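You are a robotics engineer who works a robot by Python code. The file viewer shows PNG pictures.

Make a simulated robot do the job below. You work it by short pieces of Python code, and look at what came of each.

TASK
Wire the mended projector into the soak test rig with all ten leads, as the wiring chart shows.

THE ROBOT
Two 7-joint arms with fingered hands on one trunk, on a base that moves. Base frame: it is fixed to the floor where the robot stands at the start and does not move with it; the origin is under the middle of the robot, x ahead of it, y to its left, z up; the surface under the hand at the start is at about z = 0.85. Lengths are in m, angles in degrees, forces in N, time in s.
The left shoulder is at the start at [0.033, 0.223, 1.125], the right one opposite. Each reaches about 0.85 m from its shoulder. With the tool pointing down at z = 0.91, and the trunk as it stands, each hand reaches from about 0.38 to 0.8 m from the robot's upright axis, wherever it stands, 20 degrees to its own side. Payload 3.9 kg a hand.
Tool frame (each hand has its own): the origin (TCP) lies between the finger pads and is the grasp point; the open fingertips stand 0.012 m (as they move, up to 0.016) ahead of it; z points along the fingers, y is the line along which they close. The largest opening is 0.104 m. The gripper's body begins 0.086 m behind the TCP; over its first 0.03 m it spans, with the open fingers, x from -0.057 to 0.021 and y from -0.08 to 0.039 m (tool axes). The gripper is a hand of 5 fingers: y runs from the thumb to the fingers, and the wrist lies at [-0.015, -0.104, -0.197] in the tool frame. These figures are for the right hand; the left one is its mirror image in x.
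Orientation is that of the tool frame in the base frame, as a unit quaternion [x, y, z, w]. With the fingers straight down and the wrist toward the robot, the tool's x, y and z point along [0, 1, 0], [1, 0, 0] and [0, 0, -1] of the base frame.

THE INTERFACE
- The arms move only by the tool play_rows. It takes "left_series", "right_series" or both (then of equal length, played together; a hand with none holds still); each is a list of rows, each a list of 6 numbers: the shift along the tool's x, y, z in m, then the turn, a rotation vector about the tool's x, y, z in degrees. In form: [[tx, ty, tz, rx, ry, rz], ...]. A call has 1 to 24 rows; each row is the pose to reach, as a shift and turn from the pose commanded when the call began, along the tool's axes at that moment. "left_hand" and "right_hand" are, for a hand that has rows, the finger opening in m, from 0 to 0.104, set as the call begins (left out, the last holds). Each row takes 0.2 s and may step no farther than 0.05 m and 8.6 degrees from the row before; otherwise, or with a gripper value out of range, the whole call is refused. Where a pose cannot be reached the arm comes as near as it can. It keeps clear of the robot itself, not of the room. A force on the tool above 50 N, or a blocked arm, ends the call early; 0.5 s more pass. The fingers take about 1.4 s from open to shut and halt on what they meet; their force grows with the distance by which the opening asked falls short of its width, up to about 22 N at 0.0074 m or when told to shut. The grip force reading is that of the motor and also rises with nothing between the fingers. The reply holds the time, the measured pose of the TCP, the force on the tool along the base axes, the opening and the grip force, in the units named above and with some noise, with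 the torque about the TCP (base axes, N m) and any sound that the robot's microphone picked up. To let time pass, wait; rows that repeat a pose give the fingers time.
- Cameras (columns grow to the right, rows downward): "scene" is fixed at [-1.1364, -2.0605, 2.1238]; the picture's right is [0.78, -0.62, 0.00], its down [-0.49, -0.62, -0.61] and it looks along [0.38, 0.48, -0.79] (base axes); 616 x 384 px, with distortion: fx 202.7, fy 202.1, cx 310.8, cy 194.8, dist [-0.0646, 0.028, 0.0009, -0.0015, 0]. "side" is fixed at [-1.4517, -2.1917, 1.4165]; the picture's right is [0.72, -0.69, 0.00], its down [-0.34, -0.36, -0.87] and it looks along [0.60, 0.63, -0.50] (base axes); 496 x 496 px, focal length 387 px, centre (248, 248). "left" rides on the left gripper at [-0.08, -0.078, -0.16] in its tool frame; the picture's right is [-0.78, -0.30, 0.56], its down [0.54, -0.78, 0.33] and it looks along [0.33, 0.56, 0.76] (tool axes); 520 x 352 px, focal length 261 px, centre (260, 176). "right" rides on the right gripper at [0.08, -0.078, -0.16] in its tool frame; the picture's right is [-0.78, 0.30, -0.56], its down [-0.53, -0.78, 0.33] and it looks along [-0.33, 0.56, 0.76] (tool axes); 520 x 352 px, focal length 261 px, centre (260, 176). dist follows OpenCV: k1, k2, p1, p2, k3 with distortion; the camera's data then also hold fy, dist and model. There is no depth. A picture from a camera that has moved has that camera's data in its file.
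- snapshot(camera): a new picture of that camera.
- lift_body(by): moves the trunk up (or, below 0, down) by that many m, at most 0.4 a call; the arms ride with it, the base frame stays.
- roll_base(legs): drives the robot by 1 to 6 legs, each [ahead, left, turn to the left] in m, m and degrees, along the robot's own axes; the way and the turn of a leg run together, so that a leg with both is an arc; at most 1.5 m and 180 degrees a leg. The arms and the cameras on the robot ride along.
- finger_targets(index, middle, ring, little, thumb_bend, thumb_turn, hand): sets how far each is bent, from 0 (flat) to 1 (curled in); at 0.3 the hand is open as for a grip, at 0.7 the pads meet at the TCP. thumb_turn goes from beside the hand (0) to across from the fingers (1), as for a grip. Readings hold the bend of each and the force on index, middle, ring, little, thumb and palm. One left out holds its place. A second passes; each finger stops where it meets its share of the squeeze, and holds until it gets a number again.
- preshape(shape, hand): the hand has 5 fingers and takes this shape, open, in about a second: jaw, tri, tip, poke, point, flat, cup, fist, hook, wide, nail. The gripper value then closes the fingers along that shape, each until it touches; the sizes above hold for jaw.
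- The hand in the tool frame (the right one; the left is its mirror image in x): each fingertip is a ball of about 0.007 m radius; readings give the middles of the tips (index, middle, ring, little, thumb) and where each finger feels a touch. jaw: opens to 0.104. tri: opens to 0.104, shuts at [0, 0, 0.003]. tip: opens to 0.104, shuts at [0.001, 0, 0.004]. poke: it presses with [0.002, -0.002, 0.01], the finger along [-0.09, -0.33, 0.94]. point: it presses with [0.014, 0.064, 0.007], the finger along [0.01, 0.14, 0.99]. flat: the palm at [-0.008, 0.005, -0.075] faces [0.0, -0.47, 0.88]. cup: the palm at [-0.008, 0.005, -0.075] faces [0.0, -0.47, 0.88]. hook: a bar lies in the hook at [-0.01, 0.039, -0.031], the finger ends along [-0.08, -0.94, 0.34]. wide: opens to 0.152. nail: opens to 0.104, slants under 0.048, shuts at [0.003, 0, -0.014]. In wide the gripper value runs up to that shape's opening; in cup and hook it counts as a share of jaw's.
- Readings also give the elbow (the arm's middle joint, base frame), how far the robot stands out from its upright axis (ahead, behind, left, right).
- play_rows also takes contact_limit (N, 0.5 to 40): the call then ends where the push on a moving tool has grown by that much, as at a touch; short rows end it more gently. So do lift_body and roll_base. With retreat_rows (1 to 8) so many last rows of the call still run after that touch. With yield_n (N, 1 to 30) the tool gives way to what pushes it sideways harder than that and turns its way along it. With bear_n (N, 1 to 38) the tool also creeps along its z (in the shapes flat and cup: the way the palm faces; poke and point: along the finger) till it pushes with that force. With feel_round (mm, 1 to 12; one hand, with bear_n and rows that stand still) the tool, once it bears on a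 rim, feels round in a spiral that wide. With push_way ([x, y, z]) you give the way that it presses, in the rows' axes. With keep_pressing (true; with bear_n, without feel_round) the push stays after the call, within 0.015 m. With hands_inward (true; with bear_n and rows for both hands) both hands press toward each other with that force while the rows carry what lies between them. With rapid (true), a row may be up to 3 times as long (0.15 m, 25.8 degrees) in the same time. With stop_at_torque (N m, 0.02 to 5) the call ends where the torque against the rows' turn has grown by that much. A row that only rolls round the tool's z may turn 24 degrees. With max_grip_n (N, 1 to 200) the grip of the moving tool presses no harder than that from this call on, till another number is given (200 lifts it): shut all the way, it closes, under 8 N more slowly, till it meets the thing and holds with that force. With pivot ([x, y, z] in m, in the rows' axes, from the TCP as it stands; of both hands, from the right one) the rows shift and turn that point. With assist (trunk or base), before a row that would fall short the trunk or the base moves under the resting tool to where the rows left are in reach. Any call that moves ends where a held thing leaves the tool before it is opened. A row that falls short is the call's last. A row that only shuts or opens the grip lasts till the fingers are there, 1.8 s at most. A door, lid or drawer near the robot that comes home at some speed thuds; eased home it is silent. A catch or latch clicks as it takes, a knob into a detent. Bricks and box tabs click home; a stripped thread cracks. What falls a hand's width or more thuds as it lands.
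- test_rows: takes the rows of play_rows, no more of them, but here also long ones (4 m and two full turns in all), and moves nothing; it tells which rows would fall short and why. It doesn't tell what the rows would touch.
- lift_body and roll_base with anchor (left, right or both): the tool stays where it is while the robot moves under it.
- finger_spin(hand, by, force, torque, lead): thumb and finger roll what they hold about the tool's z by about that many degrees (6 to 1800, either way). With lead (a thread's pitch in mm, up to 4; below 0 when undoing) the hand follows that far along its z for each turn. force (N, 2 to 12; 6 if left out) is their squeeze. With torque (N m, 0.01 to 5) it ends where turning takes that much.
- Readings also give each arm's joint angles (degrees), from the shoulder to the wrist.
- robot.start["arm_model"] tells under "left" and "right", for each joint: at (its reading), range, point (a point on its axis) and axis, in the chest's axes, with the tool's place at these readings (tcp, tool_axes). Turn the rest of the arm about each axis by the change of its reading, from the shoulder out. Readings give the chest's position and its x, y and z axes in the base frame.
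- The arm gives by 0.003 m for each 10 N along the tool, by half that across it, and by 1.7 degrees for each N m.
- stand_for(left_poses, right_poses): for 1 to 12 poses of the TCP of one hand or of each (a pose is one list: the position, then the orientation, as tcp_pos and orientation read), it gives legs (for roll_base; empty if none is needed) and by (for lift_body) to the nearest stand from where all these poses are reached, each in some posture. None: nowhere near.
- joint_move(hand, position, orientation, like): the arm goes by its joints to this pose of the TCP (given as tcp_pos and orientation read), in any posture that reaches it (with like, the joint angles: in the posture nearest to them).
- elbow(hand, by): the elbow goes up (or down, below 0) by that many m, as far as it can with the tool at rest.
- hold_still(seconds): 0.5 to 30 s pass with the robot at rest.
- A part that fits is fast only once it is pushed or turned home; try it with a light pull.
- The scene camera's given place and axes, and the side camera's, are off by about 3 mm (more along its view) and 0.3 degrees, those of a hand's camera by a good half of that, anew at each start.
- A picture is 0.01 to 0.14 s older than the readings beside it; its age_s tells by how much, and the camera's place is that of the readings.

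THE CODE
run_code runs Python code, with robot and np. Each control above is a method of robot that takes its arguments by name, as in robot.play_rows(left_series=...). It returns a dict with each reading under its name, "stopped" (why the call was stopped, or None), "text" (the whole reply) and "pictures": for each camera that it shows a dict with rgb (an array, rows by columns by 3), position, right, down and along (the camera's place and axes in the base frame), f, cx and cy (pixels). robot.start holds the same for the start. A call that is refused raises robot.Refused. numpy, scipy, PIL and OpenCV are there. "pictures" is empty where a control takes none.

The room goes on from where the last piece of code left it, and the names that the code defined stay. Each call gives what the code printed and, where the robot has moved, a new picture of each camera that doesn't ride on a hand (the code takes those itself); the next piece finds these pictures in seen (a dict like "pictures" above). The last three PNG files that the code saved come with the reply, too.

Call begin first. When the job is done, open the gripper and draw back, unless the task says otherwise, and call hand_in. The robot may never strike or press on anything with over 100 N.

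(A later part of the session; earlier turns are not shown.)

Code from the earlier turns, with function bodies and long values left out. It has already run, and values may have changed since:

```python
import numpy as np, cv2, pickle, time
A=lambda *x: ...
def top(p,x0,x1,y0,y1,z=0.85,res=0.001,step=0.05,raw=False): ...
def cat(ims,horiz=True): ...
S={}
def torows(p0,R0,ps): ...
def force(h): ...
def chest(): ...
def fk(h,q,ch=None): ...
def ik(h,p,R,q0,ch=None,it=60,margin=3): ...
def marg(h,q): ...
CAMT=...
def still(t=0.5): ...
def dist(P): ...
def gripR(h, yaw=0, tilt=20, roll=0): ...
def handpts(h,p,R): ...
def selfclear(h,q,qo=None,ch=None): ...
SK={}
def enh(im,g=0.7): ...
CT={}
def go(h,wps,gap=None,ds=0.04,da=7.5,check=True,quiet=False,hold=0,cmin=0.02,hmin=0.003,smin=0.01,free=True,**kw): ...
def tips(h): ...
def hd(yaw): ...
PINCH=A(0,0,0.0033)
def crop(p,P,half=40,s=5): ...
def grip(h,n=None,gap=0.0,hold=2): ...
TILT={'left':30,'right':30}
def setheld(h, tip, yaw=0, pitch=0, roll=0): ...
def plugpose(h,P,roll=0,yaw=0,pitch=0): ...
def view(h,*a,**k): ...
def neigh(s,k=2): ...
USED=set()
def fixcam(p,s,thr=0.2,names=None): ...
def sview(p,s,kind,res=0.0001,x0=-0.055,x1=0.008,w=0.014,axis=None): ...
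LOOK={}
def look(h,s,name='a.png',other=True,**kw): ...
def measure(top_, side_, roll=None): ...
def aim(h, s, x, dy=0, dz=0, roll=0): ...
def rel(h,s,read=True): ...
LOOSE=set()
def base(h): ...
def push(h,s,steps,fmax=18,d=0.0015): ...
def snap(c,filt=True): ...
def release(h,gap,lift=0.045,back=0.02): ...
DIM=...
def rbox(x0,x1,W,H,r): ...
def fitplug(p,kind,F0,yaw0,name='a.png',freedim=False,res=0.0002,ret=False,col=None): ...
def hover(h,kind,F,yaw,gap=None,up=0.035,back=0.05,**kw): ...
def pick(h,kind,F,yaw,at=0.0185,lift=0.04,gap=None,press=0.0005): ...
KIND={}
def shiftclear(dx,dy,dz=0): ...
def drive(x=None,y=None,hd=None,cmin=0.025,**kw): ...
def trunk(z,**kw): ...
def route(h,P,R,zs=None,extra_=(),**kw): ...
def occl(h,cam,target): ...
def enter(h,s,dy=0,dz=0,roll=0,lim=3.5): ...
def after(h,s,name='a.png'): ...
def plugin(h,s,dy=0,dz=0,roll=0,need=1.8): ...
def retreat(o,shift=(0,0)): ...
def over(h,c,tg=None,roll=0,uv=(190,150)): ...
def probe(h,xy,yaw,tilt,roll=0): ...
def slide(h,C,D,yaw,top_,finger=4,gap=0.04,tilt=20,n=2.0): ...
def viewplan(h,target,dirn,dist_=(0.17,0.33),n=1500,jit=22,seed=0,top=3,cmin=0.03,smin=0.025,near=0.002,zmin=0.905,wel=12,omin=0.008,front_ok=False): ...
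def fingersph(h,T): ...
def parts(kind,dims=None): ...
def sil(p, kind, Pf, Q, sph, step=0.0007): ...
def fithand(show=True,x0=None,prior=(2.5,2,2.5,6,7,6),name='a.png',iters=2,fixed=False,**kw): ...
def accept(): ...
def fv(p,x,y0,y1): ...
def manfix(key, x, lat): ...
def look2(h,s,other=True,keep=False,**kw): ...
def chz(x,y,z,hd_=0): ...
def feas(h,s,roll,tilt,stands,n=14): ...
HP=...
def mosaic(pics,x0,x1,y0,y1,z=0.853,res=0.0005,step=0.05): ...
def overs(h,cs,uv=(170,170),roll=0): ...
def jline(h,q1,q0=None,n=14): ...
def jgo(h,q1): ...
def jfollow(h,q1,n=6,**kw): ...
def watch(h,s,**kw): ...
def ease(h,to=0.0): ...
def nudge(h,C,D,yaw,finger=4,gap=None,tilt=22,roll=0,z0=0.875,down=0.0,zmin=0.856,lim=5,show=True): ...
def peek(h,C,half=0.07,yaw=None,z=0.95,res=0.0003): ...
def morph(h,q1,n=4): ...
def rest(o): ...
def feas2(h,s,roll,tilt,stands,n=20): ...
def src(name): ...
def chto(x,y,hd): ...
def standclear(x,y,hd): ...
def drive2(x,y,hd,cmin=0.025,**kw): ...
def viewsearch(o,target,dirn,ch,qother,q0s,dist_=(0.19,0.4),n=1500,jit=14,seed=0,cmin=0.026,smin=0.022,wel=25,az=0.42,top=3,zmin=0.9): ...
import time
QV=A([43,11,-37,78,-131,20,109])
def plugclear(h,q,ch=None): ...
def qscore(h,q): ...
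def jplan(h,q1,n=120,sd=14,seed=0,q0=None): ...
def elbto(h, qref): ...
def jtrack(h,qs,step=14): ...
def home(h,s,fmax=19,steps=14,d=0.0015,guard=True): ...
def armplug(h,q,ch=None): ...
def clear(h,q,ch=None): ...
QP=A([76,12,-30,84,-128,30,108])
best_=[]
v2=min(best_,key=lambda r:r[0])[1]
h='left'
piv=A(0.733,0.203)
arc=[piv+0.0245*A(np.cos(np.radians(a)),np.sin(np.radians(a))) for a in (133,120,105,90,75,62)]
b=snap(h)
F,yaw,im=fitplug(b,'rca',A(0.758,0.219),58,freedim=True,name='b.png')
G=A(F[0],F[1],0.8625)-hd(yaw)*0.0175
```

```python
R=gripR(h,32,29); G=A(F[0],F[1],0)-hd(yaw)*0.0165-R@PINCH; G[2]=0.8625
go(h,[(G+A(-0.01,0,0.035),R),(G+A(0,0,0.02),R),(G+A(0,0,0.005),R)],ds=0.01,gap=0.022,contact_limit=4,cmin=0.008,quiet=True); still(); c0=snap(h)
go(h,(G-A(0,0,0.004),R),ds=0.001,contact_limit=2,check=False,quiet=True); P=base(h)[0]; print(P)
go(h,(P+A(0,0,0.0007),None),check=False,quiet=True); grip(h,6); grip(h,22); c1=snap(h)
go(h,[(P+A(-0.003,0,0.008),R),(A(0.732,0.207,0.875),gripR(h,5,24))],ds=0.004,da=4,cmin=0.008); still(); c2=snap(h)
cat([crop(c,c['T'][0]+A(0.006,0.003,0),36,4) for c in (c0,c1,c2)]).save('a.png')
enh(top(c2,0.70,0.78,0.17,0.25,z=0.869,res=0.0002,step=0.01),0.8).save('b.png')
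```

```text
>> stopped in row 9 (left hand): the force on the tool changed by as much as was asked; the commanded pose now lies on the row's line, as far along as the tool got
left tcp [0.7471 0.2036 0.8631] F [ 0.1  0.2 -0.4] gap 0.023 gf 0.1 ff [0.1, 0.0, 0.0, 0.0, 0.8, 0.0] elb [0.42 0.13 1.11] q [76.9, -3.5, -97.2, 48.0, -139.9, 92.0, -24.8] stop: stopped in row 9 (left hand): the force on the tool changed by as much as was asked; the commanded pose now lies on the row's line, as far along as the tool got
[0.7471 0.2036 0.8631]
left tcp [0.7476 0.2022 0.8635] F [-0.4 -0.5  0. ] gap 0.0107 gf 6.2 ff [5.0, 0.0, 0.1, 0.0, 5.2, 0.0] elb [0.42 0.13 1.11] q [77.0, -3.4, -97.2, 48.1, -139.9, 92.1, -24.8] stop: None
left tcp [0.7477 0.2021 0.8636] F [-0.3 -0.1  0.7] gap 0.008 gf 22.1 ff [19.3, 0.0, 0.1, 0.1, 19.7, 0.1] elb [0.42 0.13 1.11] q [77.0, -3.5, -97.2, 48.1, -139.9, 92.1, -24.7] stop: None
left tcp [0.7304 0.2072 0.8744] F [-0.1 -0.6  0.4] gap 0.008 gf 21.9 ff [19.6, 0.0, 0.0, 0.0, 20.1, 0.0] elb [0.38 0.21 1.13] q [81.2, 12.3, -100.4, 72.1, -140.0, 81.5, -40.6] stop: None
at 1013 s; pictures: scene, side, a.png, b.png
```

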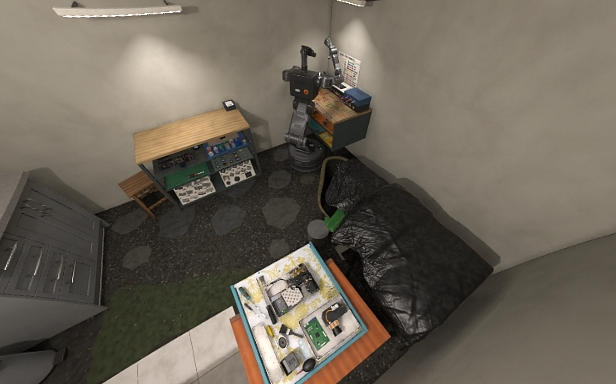

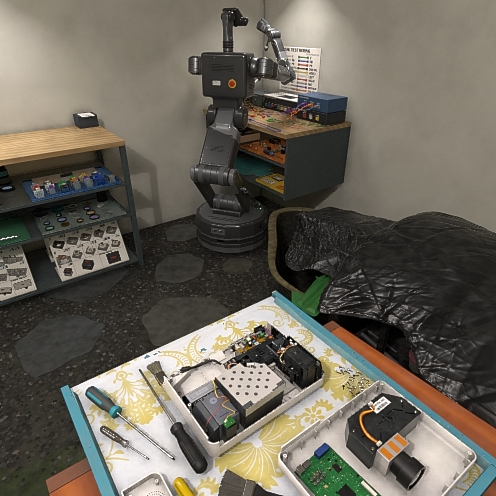

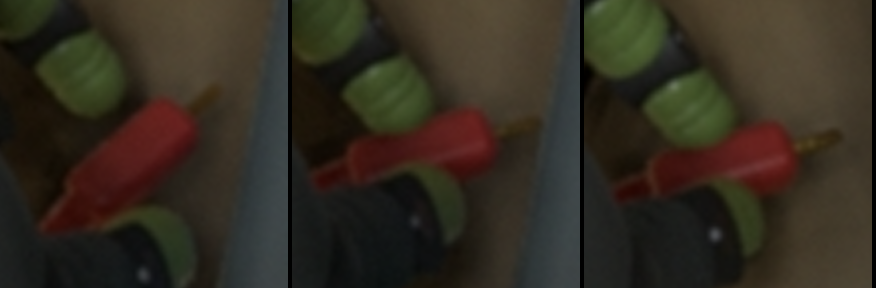

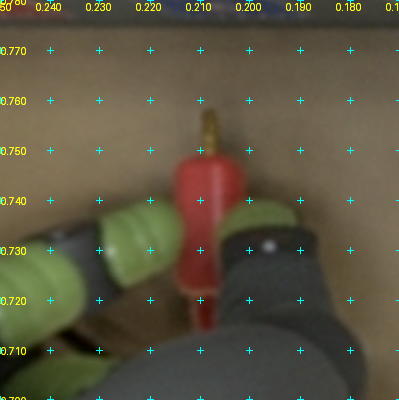

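```python
TILT['left']=29; setheld(h,(26.3,-1.5,-6),yaw=-5); KIND[h]='rca'; s='G_PR'; LOOK.clear()
go(h,[plugpose(h,SK[s]+A(-0.016,-0.02,0.0)),plugpose(h,SK[s]+A(-0.011,0,0))],ds=0.006,contact_limit=3)
def obs(h,s,seeds,dirn=None,**kw):
    o='left' if h=='right' else 'right'; sg=1 if h=='right' else -1
    qi,e=ik(h,*plugpose(h,SK[s]+A(0.012,0,0)),A(S[h+'_joint angles']))
    k=dict(n=9000,dist_=(0.18,0.34),top=6); k.update(kw)
    C=viewsearch(o,SK[s]-A(0.01,0,0),dirn or (-0.3,0.92*sg,0.2),chest(),qi,seeds,**k)
    C=[c for c in C if c[3][5]>12 and selfclear(o,c[3])>0.022]
    print('good flip:')
    for c in C[:6]: print('   %.2f'%c[0],c[1].round(3),'cam',c[7].round(3),'el %.0f D %.2f'%c[4:6],np.round(c[6]),c[3].round(0),'%.3f'%qscore(o,c[3]))
    return C
C=obs(h,s,[QV,A([44,4,-28,77,-150,35,117]),A([50,15,-45,85,-125,25,95])])
```

```text
left tcp [0.7372 0.2447 0.8891] F [0.3 0.3 0.2] gap 0.008 gf 21.9 ff [19.4, 0.0, 0.0, 0.0, 20.0, 0.1] elb [0.36 0.22 1.13] q [81.9, 16.6, -99.9, 72.7, -142.7, 76.1, -39.5] stop: None
   6.01 [0.869 0.131 0.991] cam [0.724 0.001 0.987] el 23 D 0.27 [54. 92.] [  42.   12.  -25.   78. -128.   26.  122.]
   6.83 [0.843 0.119 0.971] cam [ 0.718 -0.029  0.949] el 13 D 0.29 [169.  71.] [  39.   16.  -31.   85. -134.   30.  108.]
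   7.17 [0.866 0.083 0.979] cam [ 0.708 -0.026  1.014] el 25 D 0.31 [124.  41.] [  39.    7.  -16.   88. -153.   52.  132.]
   7.23 [0.852 0.105 0.983] cam [ 0.715 -0.033  0.989] el 20 D 0.30 [136.  72.] [  40.   15.  -24.   86. -137.   39.  120.]
   7.79 [0.594 0.102 0.942] cam [ 0.678 -0.043  1.041] el 28 D 0.34 [ 60. 131.] [  77.   32.  -97.  115. -138.   44.   41.]
   8.11 [0.838 0.082 0.989] cam [ 0.686 -0.032  1.034] el 28 D 0.32 [146.  73.] [  39.    7.  -17.   93. -153.   60.  133.]
good flip:
   6.01 [0.869 0.131 0.991] cam [0.724 0.001 0.987] el 23 D 0.27 [54. 92.] [  42.   12.  -25.   78. -128.   26.  122.] 0.039
   6.83 [0.843 0.119 0.971] cam [ 0.718 -0.029  0.949] el 13 D 0.29 [169.  71.] [  39.   16.  -31.   85. -134.   30.  108.] 0.014
   7.17 [0.866 0.083 0.979] cam [ 0.708 -0.026  1.014] el 25 D 0.31 [124.  41.] [  39.    7.  -16.   88. -153.   52.  132.] 0.030
   7.23 [0.852 0.105 0.983] cam [ 0.715 -0.033  0.989] el 20 D 0.30 [136.  72.] [  40.   15.  -24.   86. -137.   39.  120.] 0.024
   7.79 [0.594 0.102 0.942] cam [ 0.678 -0.043  1.041] el 28 D 0.34 [ 60. 131.] [  77.   32.  -97.  115. -138.   44.   41.] 0.032
   8.11 [0.838 0.082 0.989] cam [ 0.686 -0.032  1.034] el 28 D 0.32 [146.  73.] [  39.    7.  -17.   93. -153.   60.  133.] 0.031
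at 1018 s; pictures: scene, side
```

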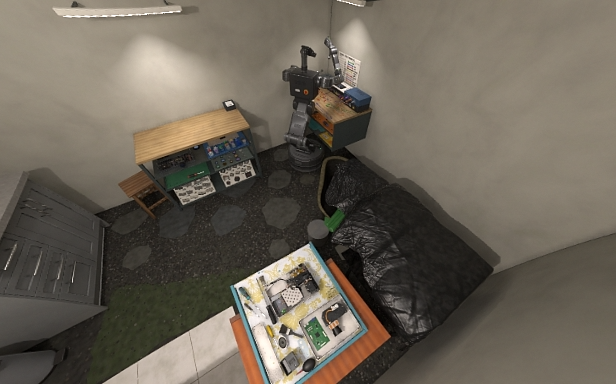

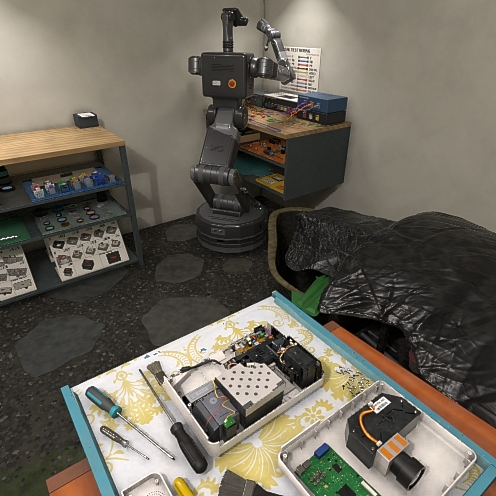

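```python
code='''
def camof(o,q,ch=None):
    p,R=fk(o,q,ch)[:2]; return p+R@CAMT[o][0],R@CT[o][1]
def viewcost(o,q,s,qis,ch=None,need=0.03,info=False):
    cam,Cm=camof(o,q,ch); sg=1 if o=='left' else -1; T=SK[s]-A(0.01,0,0); d=cam-T; D=np.linalg.norm(d); d=d/D
    pen=0; hp=HP.astype('f4'); uvs=[]
    for X in (SK[s]+A(0,0,0),SK[s]-A(0.04,0,0)):
        v=(X-cam)@Cm; z=max(v[2],0.02); uv=A(260+261*v[0]/z,176+261*v[1]/z); u=uv.copy()
        if o=='left': u[0]=520-u[0]
        pen+=max(0,28-min(u[0],520-u[0],u[1],352-u[1]))/8+max(0,18+cv2.pointPolygonTest(hp,(float(u[0]),float(u[1])),True))/8; uvs.append(uv)
    uv=(uvs[0]+uvs[1])/2; mag=min(1.35,np.sqrt(1+((uv[0]-260)**2+(uv[1]-176)**2)/261**2))
    el=np.degrees(np.arcsin(d[2])); az=np.degrees(np.arctan2(-d[0],d[1]*sg))
    p,R=fk(o,q,ch)[:2]; P,r=handpts(o,p,R)
    cl=(clear(o,q,ch),(dist(P)-r).min()+0.006,min(selfclear(o,q,qi,ch) for qi in qis)+0.007,(P[:,2]-r).min()-0.87,cam[2]-0.885)
    pen+=sum(max(0,need-c) for c in cl)*600+max(0,7-marg(o,q))/2+max(0,16-q[5])/3+max(0,13-az)/2+max(0,az-24)/4
    Q=[SK[n]-A(x,0,0) for n in USED for x in (0.005,0.015,0.025,0.035)]
    t=np.clip((A(Q)-T)@d,0,D); pen+=max(0,0.012-np.linalg.norm(A(Q)-T-t[:,None]*d,axis=1).min())*300
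    pen+=max(0,0.006-dist(T+d*np.linspace(0.04,D,10)[:,None]).min())*300
    c=max(D/mag,0.14)/0.04+abs(el)/14+pen
    if info: print('   cost %.2f pen %.2f D %.2f el %.0f az %.0f uv'%(c,pen,D,el,az),uv.round(0),'cl',np.round(cl,3),'q',q.round(0),'cam',cam.round(3))
    return c
def optview(h,s,seeds,it=900,seed=0,ch=None,qis=None,wq=0.002,**kw):
    o='left' if h=='right' else 'right'; g=np.random.default_rng(seed); out=[]; qc=A(S[o+'_joint angles'])
    if qis is None: qis=[A(S[h+'_joint angles']),ik(h,*plugpose(h,SK[s]+A(0.012,0,0)),A(S[h+'_joint angles']))[0]]
    for q0 in seeds:
        f=lambda q: viewcost(o,q,s,qis,ch,**kw)+wq*np.abs(q-qc).sum()
        m=A(q0); Cv=np.diag(A(4,4,6,5,9,7,9)**2); bq,bc=m,f(m)
        for k in range(it//30):
            X=g.multivariate_normal(m,Cv,30); c=np.array([f(x) for x in X]); i=np.argsort(c)[:8]
            if c[i[0]]<bc: bq,bc=X[i[0]],c[i[0]]
            w=np.log(8.5)-np.log(np.arange(1,9)); w/=w.sum(); Dd=X[i]-m; m=w@X[i]; Cv=0.7*Cv+0.33*(Dd.T*w)@Dd+0.01*np.eye(7)
        out.append((bc,bq)); viewcost(o,bq,s,qis,ch,info=True,**kw)
    out.sort(key=lambda c:c[0]); return out[0][1]
def jto(h,q1,step=8,tries=4,sd=6,need=0.022):
    q0=A(S[h+'_joint angles']); R_=[]; need=min(need,qscore(h,q0)-0.002,qscore(h,A(q1))-0.002)
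    for k in range(tries):
        v,sc=jplan(h,q1,sd=sd*(1+k//2*0.6),seed=k,n=90); L=np.abs(v-q0).max()+np.abs(v-q1).max(); R_.append((L-min(sc,0.035)*2500+(1e3 if sc<need else 0),v,sc))
        if sc>=need and L<np.abs(q1-q0).max()*1.25+5: break
    c,v,sc=min(R_,key=lambda r:r[0])
    if sc<need: raise RuntimeError('no joint path')
    jtrack(h,[v,q1],step=step)
'''
open('lib49.py','w').write(code); exec(compile(code,'lib49.py','exec'))
t0=time.time(); qv=optview(h,s,[QV,C[0][3],C[1][3]]); print(time.time()-t0)
```

```text
cost 6.13 pen 0.00 D 0.25 el 11 az 13 uv [129.  71.] cl [0.032 0.031 0.035 0.09  0.048] q [  40.   15.  -35.   81. -132.   17.  110.] cam [0.708 0.003 0.933]
   cost 6.19 pen 0.10 D 0.26 el 17 az 13 uv [50. 67.] cl [0.031 0.05  0.035 0.109 0.075] q [  38.   16.  -30.   83. -136.   16.  124.] cam [ 0.708 -0.002  0.96 ]
   cost 5.95 pen 0.00 D 0.25 el 12 az 15 uv [124.  57.] cl [0.033 0.032 0.033 0.091 0.051] q [  39.   13.  -33.   81. -147.   18.  123.] cam [0.704 0.012 0.936]
25.11111330986023
at 1018 s; pictures: none, as the robot has not moved
```

```python
jto('right',qv); look2(h,s,prior=(2.5,2,2.5,3,10,8))
```

```text
via [  39.    1.   -4.   80. -144.   22.  130.] score 0.031 cap 0.031
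  via [  70.    9.  -15.   75. -141.   26.   96.] score 0.027 cap 0.031
right tcp [0.8418 0.1462 0.976 ] F [-0.4  0.8  0.3] gap 0.0047 gf 0.0 ff [0.1, 0.1, 0.0, 0.0, 0.0, 0.1] elb [ 0.6  -0.31  0.95] q [38.4, 11.6, -31.5, 81.2, -146.1, 19.7, 120.2] stop: None
  no fix left
  fix right [-2.1  0.3 -0.7] ['Y']
  fit [-0.3 -0.7 -0.5 -1.6 -2.5  6.6] tip [-11.3   2.4  -1.6] yaw 6.9 pitch -2.2 roll -1.7
at 1029 s; pictures: scene, side, a.png
```

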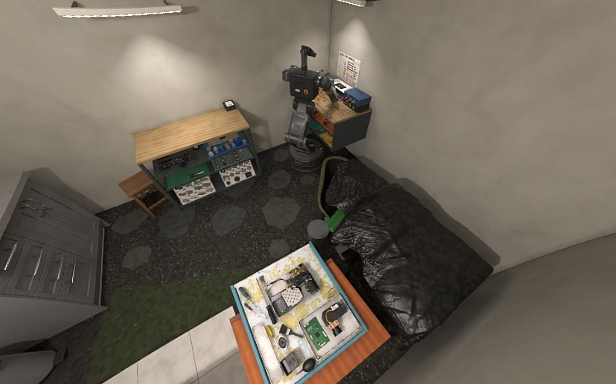

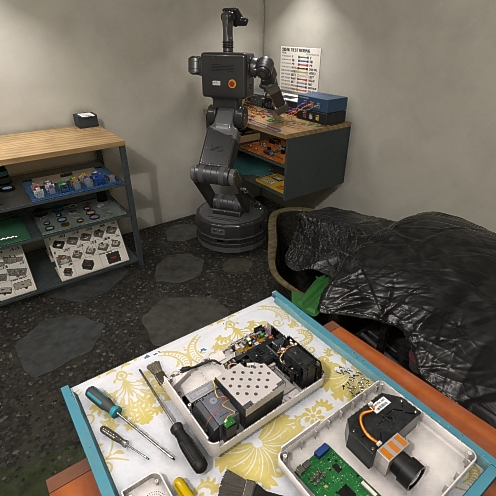

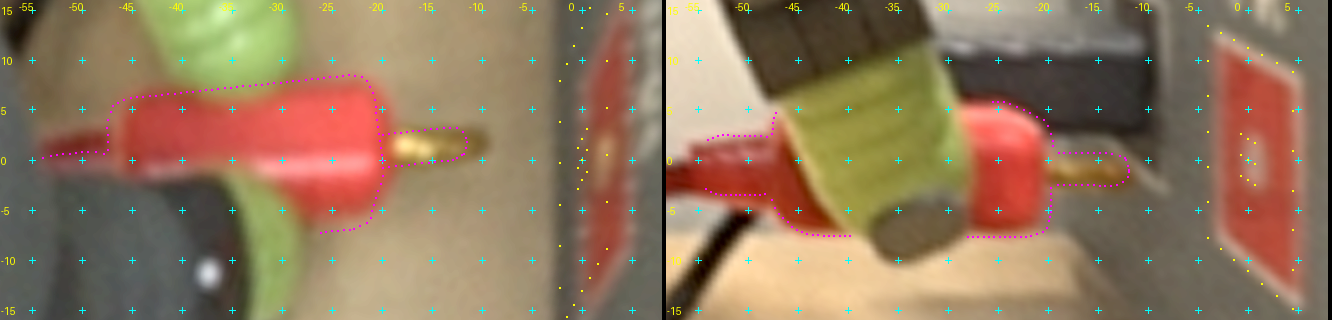

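```python
manfix('b',2.3,0.6); manfix('a',0.7,-0.2); DIM['rca']=(0.0265,0.0115,0.0115,0.0095,0.0032,0.0032)
fithand(prior=(3,2,2.5,3,8,8),name='b.png'); accept()
go(h,aim(h,s,-5),ds=0.003,da=3,contact_limit=3); look2(h,s,keep=True,prior=(2,1.5,2,3,6,5))
```

```text
fit [ 0.8 -0.8  0.4 -1.2 -2.1  6.1] tip [-12.3   1.7  -1.2] yaw 6.4 pitch -1.8 roll -1.3
  in grip [27.1 -0.1 -6.5] off [-2.1 -0.2 -0.7]
left tcp [0.7438 0.2466 0.8893] F [ 0.1 -1.  -0.3] gap 0.008 gf 22.6 ff [19.5, 0.0, 0.1, 0.1, 20.0, 0.1] elb [0.35 0.23 1.14] q [81.8, 19.2, -100.5, 74.4, -144.8, 69.4, -42.3] stop: None
  no fix left
  fit [-0.1 -0.   0.3 -0.1 -0.3  0.6] tip [-5.1  0.2  0.2] yaw 0.7 pitch -0.2 roll -0.1
at 1031 s; pictures: scene, side, b.png, a.png
```

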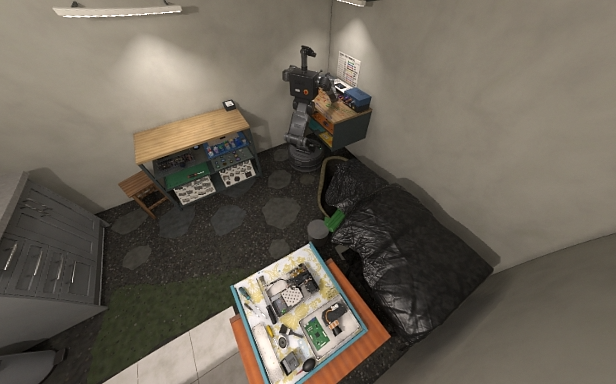

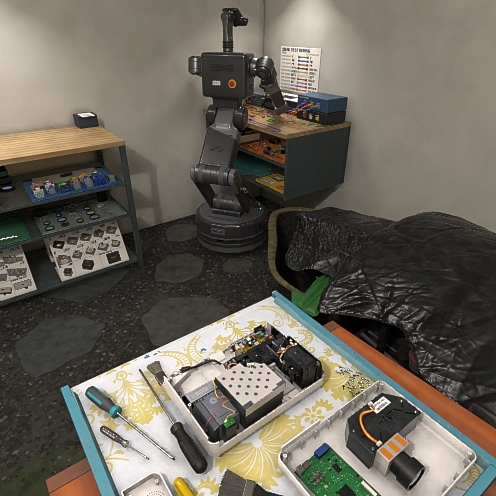

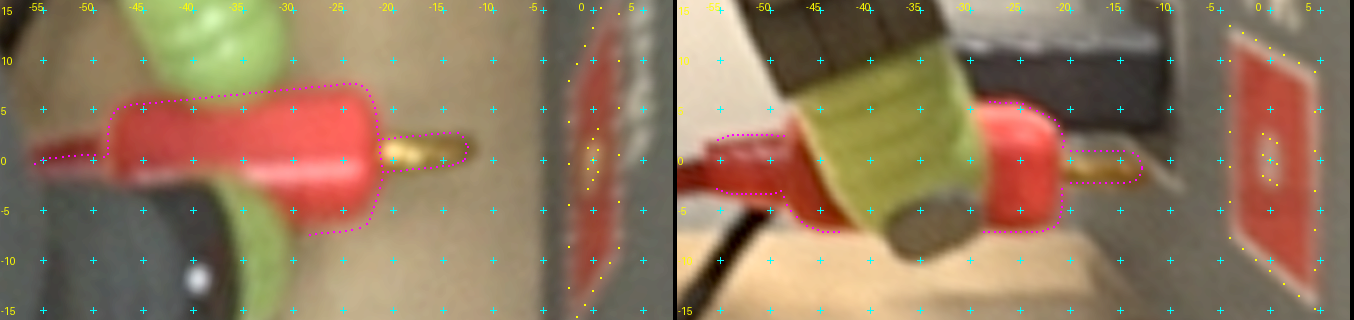

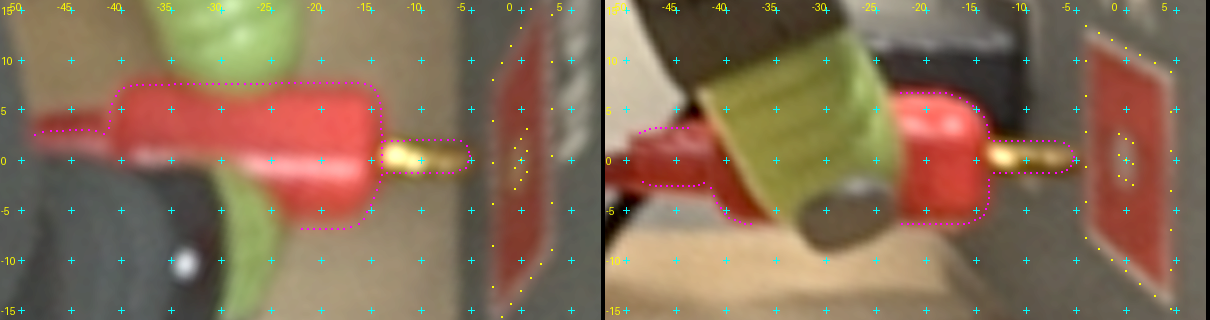

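```python
accept(); x=enter(h,s,0.3,0,0,lim=3); look(h,s)
```

```text
in grip [27.   0.1 -6.3] off [-2.1 -0.2 -0.7]
  >> stopped in row 9 (left hand): the force on the tool changed by as much as was asked; the commanded pose now lies on the row's line, as far along as the tool got
left tcp [0.7514 0.248  0.8887] F [-3.   1.1  0.9] gap 0.0066 gf 21.8 ff [21.0, 0.0, 0.1, 0.1, 20.7, 0.1] elb [0.35 0.23 1.13] q [81.8, 18.0, -100.3, 71.9, -144.3, 68.1, -43.6] stop: stopped in row 9 (left hand): the force on the tool changed by as much as was asked; the commanded pose now lies on the row's line, as far along as the tool got
entered [ 2.   2.  -0.7] [-1.3 -0.1  0.5]
  fix left [ 2.  -1.1 -0.1] ['PR']
  fix right [-2.4  0.3 -0.9] ['Y']
  predicted tip [6.6 1.2 0.1] dir [ 1.    -0.    -0.003]
at 1035 s; pictures: scene, side, a.png
```

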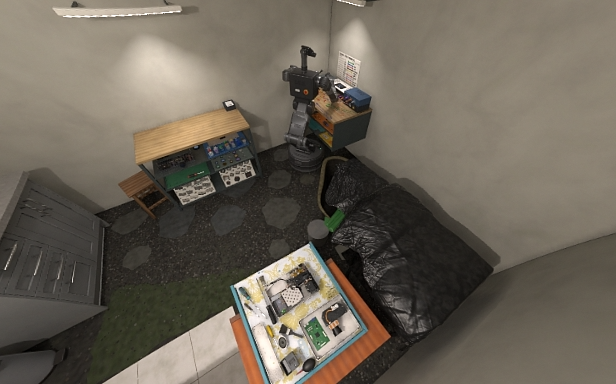

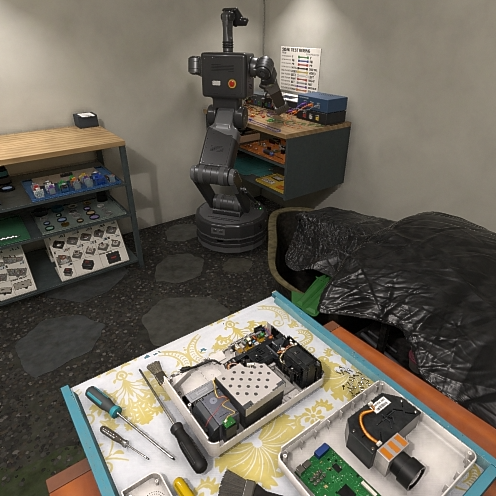

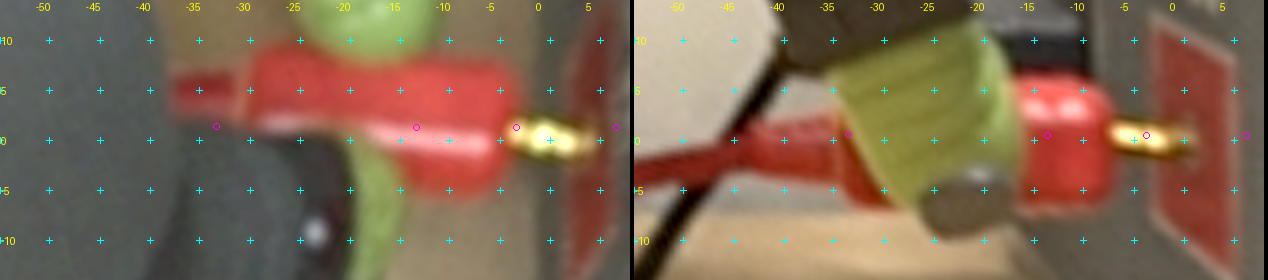

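```python
LOOSE.add(h); P,R=base(h); go(h,(P+A(0.0005,-0.0018,0),R),check=False,free=False,quiet=True,hold=1)
got=home(h,s,steps=2); look(h,s)
```

```text
0 read [ 3.3  1.4 -0.1] F [-3.7  1.3  1.4] gf 22.0
1 read [ 4.7 -0.4 -0.9] F [-6.3  0.8  1.2] gf 22.4
  fix left [ 0.6 -0.4 -0.1] ['PR']
  no fix right
  predicted tip [ 7.4 -0.3  0.6] dir [ 1.    -0.003 -0.005]
at 1037 s; pictures: scene, side, a.png
```

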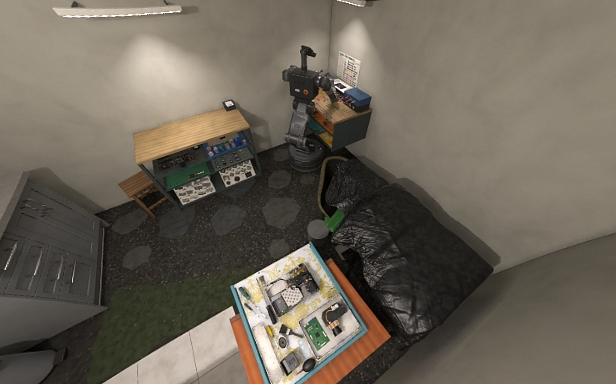

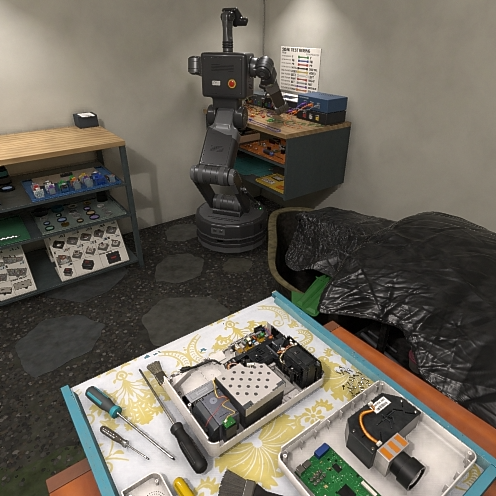

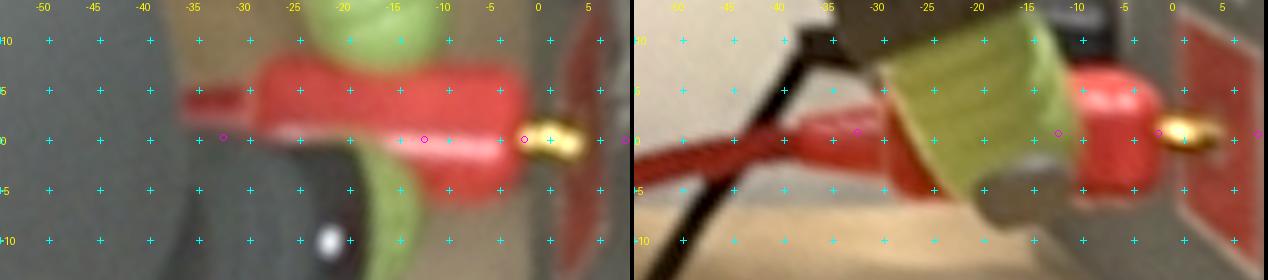

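```python
got=home(h,s,guard=False,steps=10)
if got: USED.add(s); release(h,0.019,lift=0.04,back=0.02); after(h,s)
else: look(h,s)
```

```text
0 read [4.7 1.2 0.5] F [-7.6  1.5  1.4] gf 21.9
1 read [5.5 0.  0. ] F [-9.1  0.6  1.1] gf 21.8
2 read [6.  0.3 0.1] F [-11.2   1.9   2.2] gf 21.9
3 read [ 6.1  0.6 -0.4] F [-13.6   0.3   3.2] gf 21.7
4 read [ 6.4  0.9 -0.2] F [-15.9   0.8   1.8] gf 22.1
5 read [ 7.7  2.9 -0.1] F [-15.3  -0.    3.2] gf 22.2
6 read [ 9.1  2.5 -0.4] F [-16.9   0.4   2.6] gf 22.0
7 read [11.1  1.6 -0.4] F [-17.1   1.6   2.9] gf 22.4
8 read [12.   1.7 -0.9] F [-18.2   0.9   3.3] gf 21.8
9 read [13.4  2.2  0.8] F [-18.5   0.8   4.7] gf 22.1
  fix left [-0.4 -1.6 -0.4] ['PR']
  no fix right
  predicted tip [15.9  0.5  1.4] dir [ 1.     0.005 -0.011]
at 1044 s; pictures: scene, side, a.png
```

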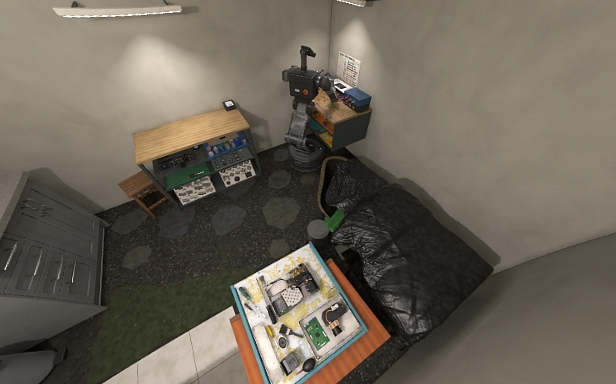

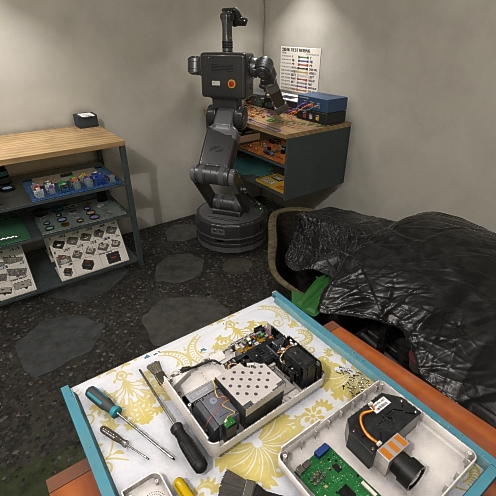

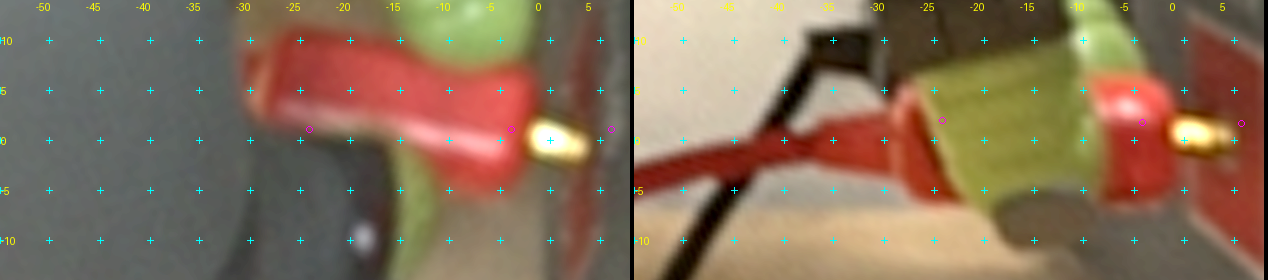

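```python
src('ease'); ease(h)
P,R=base(h); go(h,(P+A(0,-0.0015,0),R),check=False,free=False,quiet=True,hold=1); still(); print(force(h),rel(h,s)); look(h,s)
```

```text
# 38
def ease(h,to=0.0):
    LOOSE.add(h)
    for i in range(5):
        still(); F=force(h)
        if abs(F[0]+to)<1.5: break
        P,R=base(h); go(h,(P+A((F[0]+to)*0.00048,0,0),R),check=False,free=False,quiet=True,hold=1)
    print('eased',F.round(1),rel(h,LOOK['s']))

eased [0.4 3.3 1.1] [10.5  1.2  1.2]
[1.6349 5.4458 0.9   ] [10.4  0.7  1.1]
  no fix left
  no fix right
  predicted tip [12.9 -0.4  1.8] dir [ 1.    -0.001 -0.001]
at 1048 s; pictures: scene, side, a.png
```

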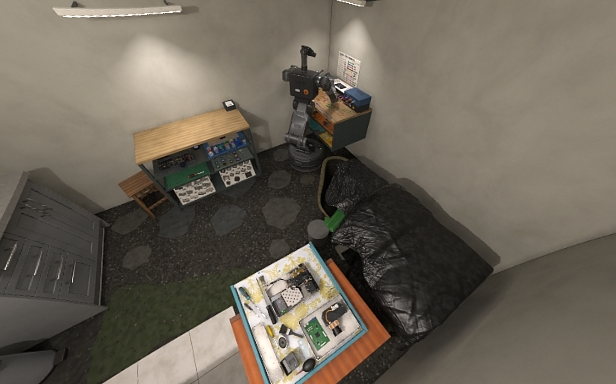

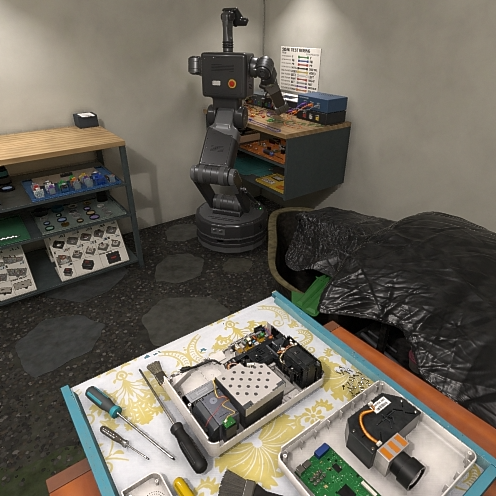

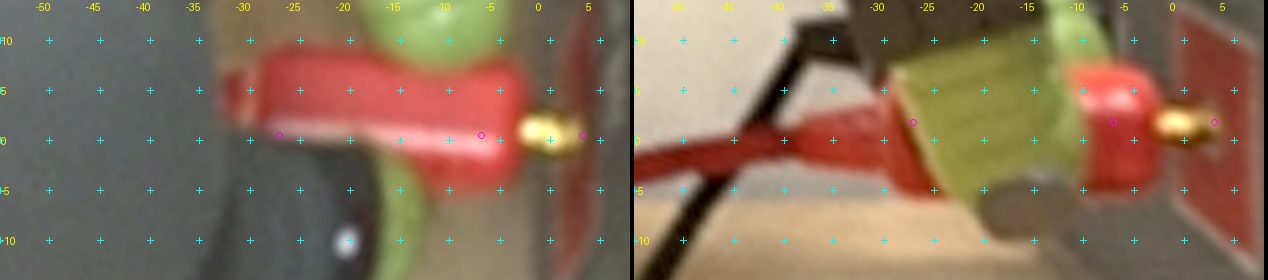

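```python
P,R=base(h); go(h,(P+A(0,0.0012,0),R),check=False,free=False,quiet=True,hold=1)
grip(h,None,gap=0.014,hold=2); still(); print(force(h),S['left_fingertips']); look(h,s)
```

```text
left tcp [0.7614 0.2465 0.8903] F [0.5 0.7 0.7] gap 0.0117 gf 0.0 ff [0.1, 0.0, 0.1, 0.0, 0.2, 0.0] elb [0.36 0.22 1.13] q [81.7, 16.3, -100.1, 69.5, -144.0, 67.8, -44.0] stop: None
[ 0.2482 -0.372   0.    ] [[-0.0014, 0.0127, 0.004], [0.008, -0.0026, -0.0579], [0.0258, -0.0032, -0.0653], [0.0367, -0.0066, -0.07], [0.0089, -0.0133, 0.0011]]
  no fix left
  fix right [-2.1  0.2 -1.3] ['Y']
  predicted tip [13.9  1.   1.9] dir [1.    0.005 0.   ]
at 1052 s; pictures: scene, side, a.png
```

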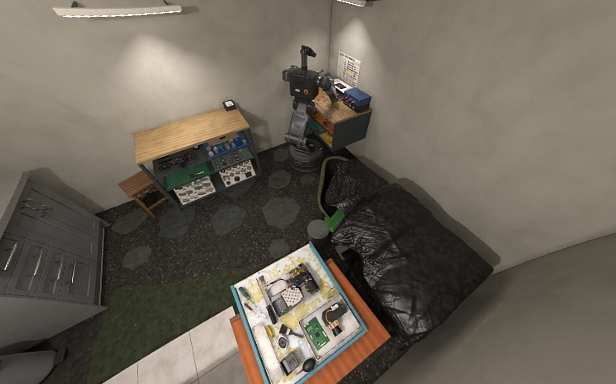

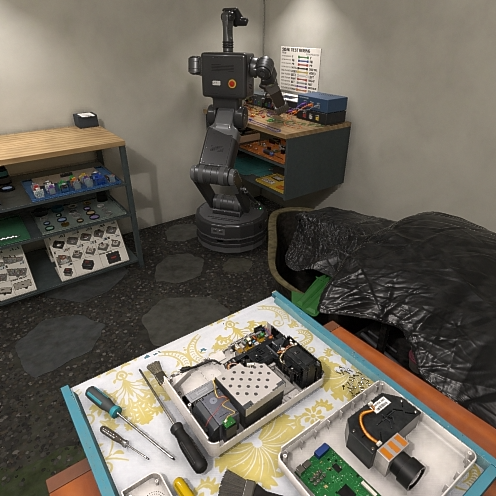

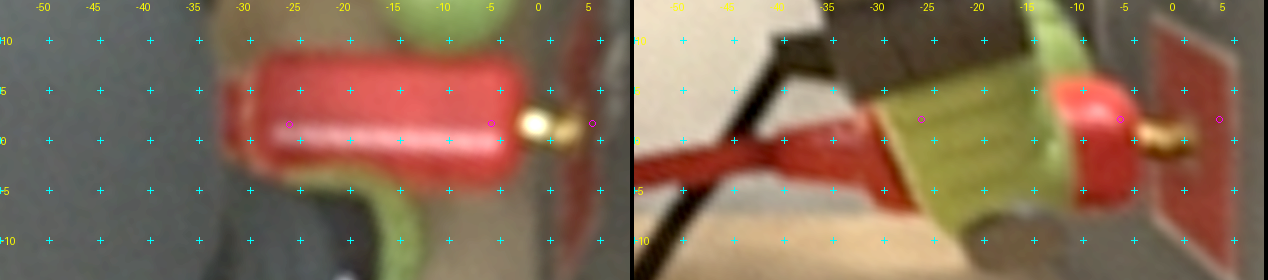

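```python
grip(h,None,gap=0.021,hold=2); still(); print(S['left_fingertips'], {k:v for k,v in S.items() if 'left' in k and ('bend' in k or 'finger' in k)})
P,R=base(h); print(P+R@PINCH-SK[s])
```

```text
left tcp [0.7614 0.2466 0.8903] F [-0.2  0.4  0.4] gap 0.0206 gf 0.0 ff [0.0, 0.0, 0.1, 0.0, 0.0, 0.0] elb [0.36 0.22 1.13] q [81.7, 16.3, -100.2, 69.5, -144.0, 67.8, -44.0] stop: None
[[0.0003, 0.0181, 0.004], [0.009, -0.0034, -0.0477], [0.0244, -0.0066, -0.0559], [0.0355, -0.0074, -0.0613], [0.0004, -0.0188, 0.0032]] {'left_finger_gap': 0.0206, 'left_bend': [0.61, 0.93, 0.95, 0.96, 0.62, 1.0], 'left_finger forces': [0.0, 0.1, 0.1, 0.1, 0.0, 0.1], 'left_fingertips': [[0.0003, 0.0181, 0.004], [0.009, -0.0034, -0.0477], [0.0244, -0.0066, -0.0559], [0.0355, -0.0074, -0.0613], [0.0004, -0.0188, 0.0032]]}
[-0.0137  0.0008  0.0026]
at 1053 s; pictures: scene, side
```

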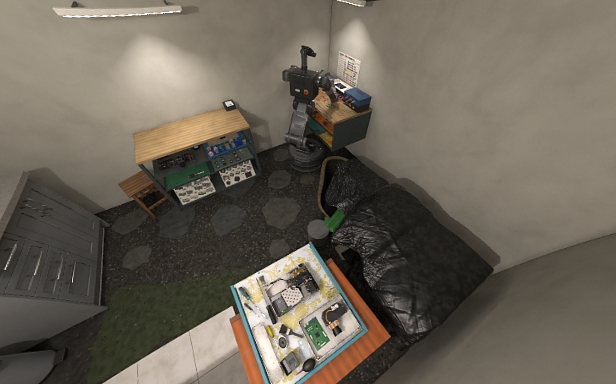

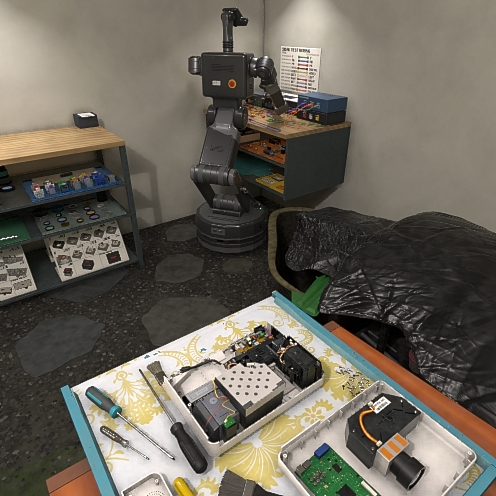

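```python
LOOSE.discard(h); P,R=base(h); Pn=SK[s]+A(-0.039,0.0013,0.0007)-R@PINCH
go(h,(Pn,R),ds=0.004,check=False,contact_limit=3); grip(h,None,gap=0.003); still(); print(S['left_fingertips']); look(h,s)
```

```text
left tcp [0.7359 0.2435 0.8859] F [-0.1  0.2  0. ] gap 0.0206 gf 0.0 ff [0.1, 0.0, 0.0, 0.1, 0.1, 0.1] elb [0.34 0.24 1.13] q [81.6, 20.8, -100.9, 77.3, -145.7, 69.6, -41.4] stop: None
left tcp [0.7345 0.2441 0.887 ] F [-1.8 -0.5  0.3] gap 0.0033 gf 3.1 ff [1.0, 0.1, 0.1, 0.0, 0.0, 0.0] elb [0.34 0.24 1.14] q [81.7, 20.9, -100.8, 77.4, -145.6, 69.7, -41.5] stop: None
[[-0.0013, 0.0073, 0.0039], [0.0076, -0.0026, -0.0531], [0.0255, -0.0058, -0.0611], [0.0368, -0.0069, -0.0666], [-0.0001, -0.0095, 0.0025]]
  no fix left
  no fix right
  predicted tip [-12.5  -1.2  -2. ] dir [ 1.    -0.004 -0.002]
at 1057 s; pictures: scene, side, a.png
```

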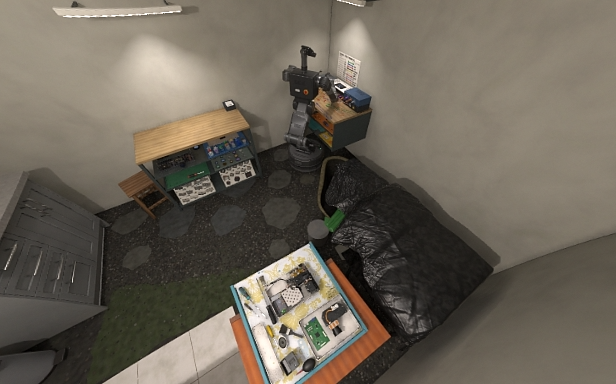

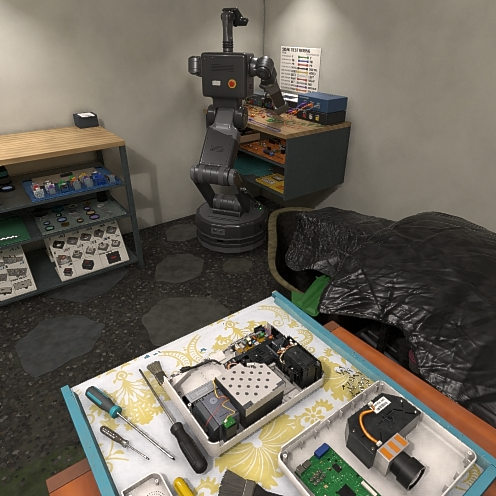

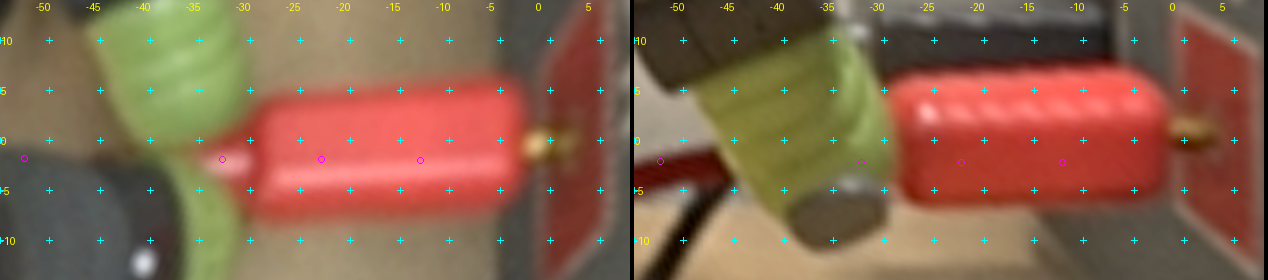

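```python
P,R=base(h); go(h,(P+A(0,0.001,0.001),R),check=False,quiet=True)
got=home(h,s,guard=False,steps=16,fmax=24); look(h,s)
```

```text
0 read [-14.9   0.7  -0.8] F [-3.7  0.2 -0.3] gf 3.4
1 read [-13.6   1.4  -1.6] F [-4.7 -1.  -0.2] gf 0.4
2 read [-14.9   0.9  -2.1] F [-6.8  0.4  0.1] gf 0.7
3 read [-12.8   1.6  -1.6] F [-7.5  0.5 -0.5] gf 0.6
4 read [-12.3   1.2  -1.8] F [-8.9  0.3 -0.5] gf 0.9
5 read [-8.4  1.4 -2.3] F [-6.2  0.   1. ] gf 0.3
6 read [-7.   1.6 -1.2] F [-7.5 -0.3  0.9] gf 0.4
7 read [-6.2  0.9 -1.6] F [-7.7  0.8  1.4] gf 0.6
8 read [-5.8 -1.1 -1.5] F [-9.5 -0.5  1.8] gf 0.2
9 read [-4.1  0.5 -0.8] F [-10.9  -1.1   1.8] gf 0.9
10 read [-3.7  0.2 -0.7] F [-11.    0.2   2.7] gf 0.0
11 read [-3.4  0.8 -2.1] F [-11.5   0.4   2. ] gf 0.5
12 read [-0.8  0.9 -2. ] F [-13.5  -1.    1.8] gf 0.4
13 read [-1.2  0.9 -1.3] F [-14.8  -0.9   1.7] gf 0.6
14 read [ 0.7  1.1 -0.8] F [-14.8  -0.7   3.3] gf 0.1
15 read [2.4 0.7 0.5] F [-16.8  -2.3   3.5] gf 0.3
  no fix left
  no fix right
  predicted tip [4.8 0.2 1.1] dir [ 1.    -0.003 -0.01 ]
at 1070 s; pictures: scene, side, a.png
```

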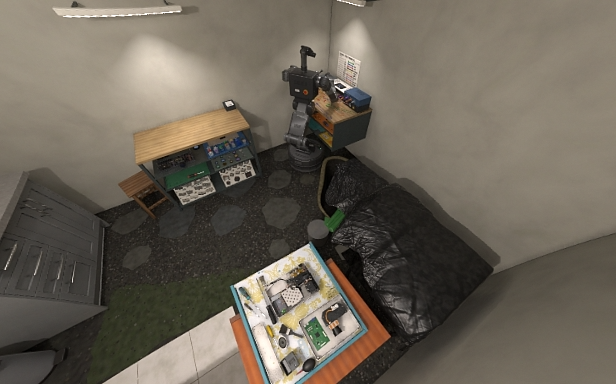

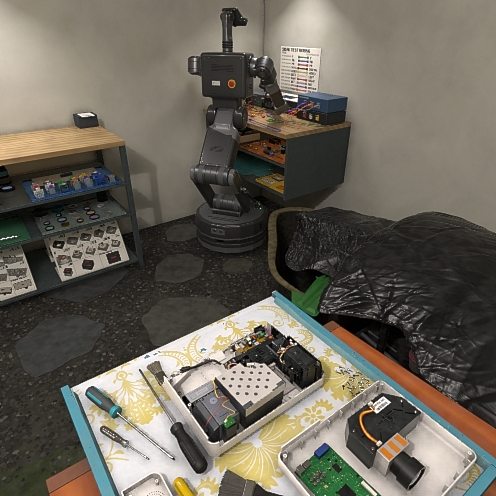

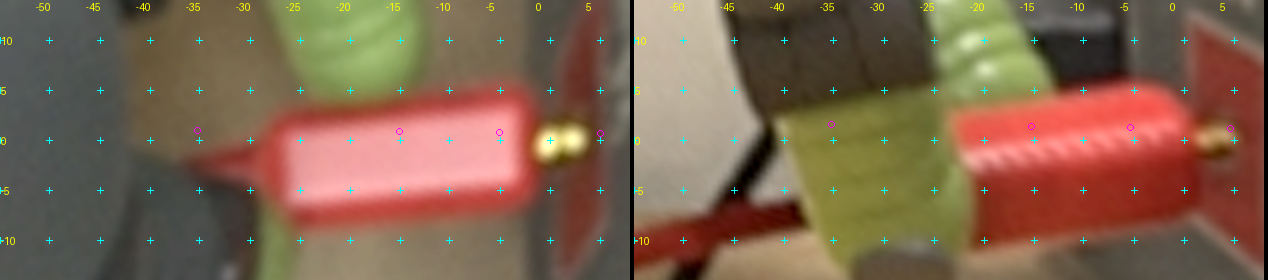

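```python
ease(h); grip(h,None,gap=0.021,hold=2); LOOSE.discard(h)
P,R=base(h); go(h,(Pn+A(-0.002,0.001,0.001),R),ds=0.004,check=False,contact_limit=3); still(); print(S['left_fingertips']); look(h,s,x1=0.01)
```

```text
eased [-2.7  1.9 -0.2] [-9.1 -0.5 -1.6]
left tcp [0.7415 0.2457 0.8877] F [0.7 0.5 0.7] gap 0.0185 gf 0.0 ff [0.0, 0.1, 0.1, 0.1, 0.0, 0.0] elb [0.35 0.24 1.13] q [81.7, 19.7, -100.6, 75.3, -145.2, 69.0, -42.3] stop: None
left tcp [0.7319 0.2454 0.8872] F [-0.5 -0.6  0.3] gap 0.0185 gf 0.1 ff [0.0, 0.0, 0.0, 0.0, 0.0, 0.0] elb [0.34 0.24 1.13] q [81.7, 21.4, -100.8, 78.0, -145.7, 69.8, -41.4] stop: None
[[-0.0004, 0.0173, 0.0046], [0.0089, -0.0032, -0.0471], [0.0254, -0.0067, -0.0543], [0.036, -0.0096, -0.0625], [-0.0003, -0.0188, 0.004]]
  no fix left
  no fix right
  predicted tip [-15.1   0.7  -1. ] dir [ 1.    -0.004 -0.003]
at 1080 s; pictures: scene, side, a.png
```

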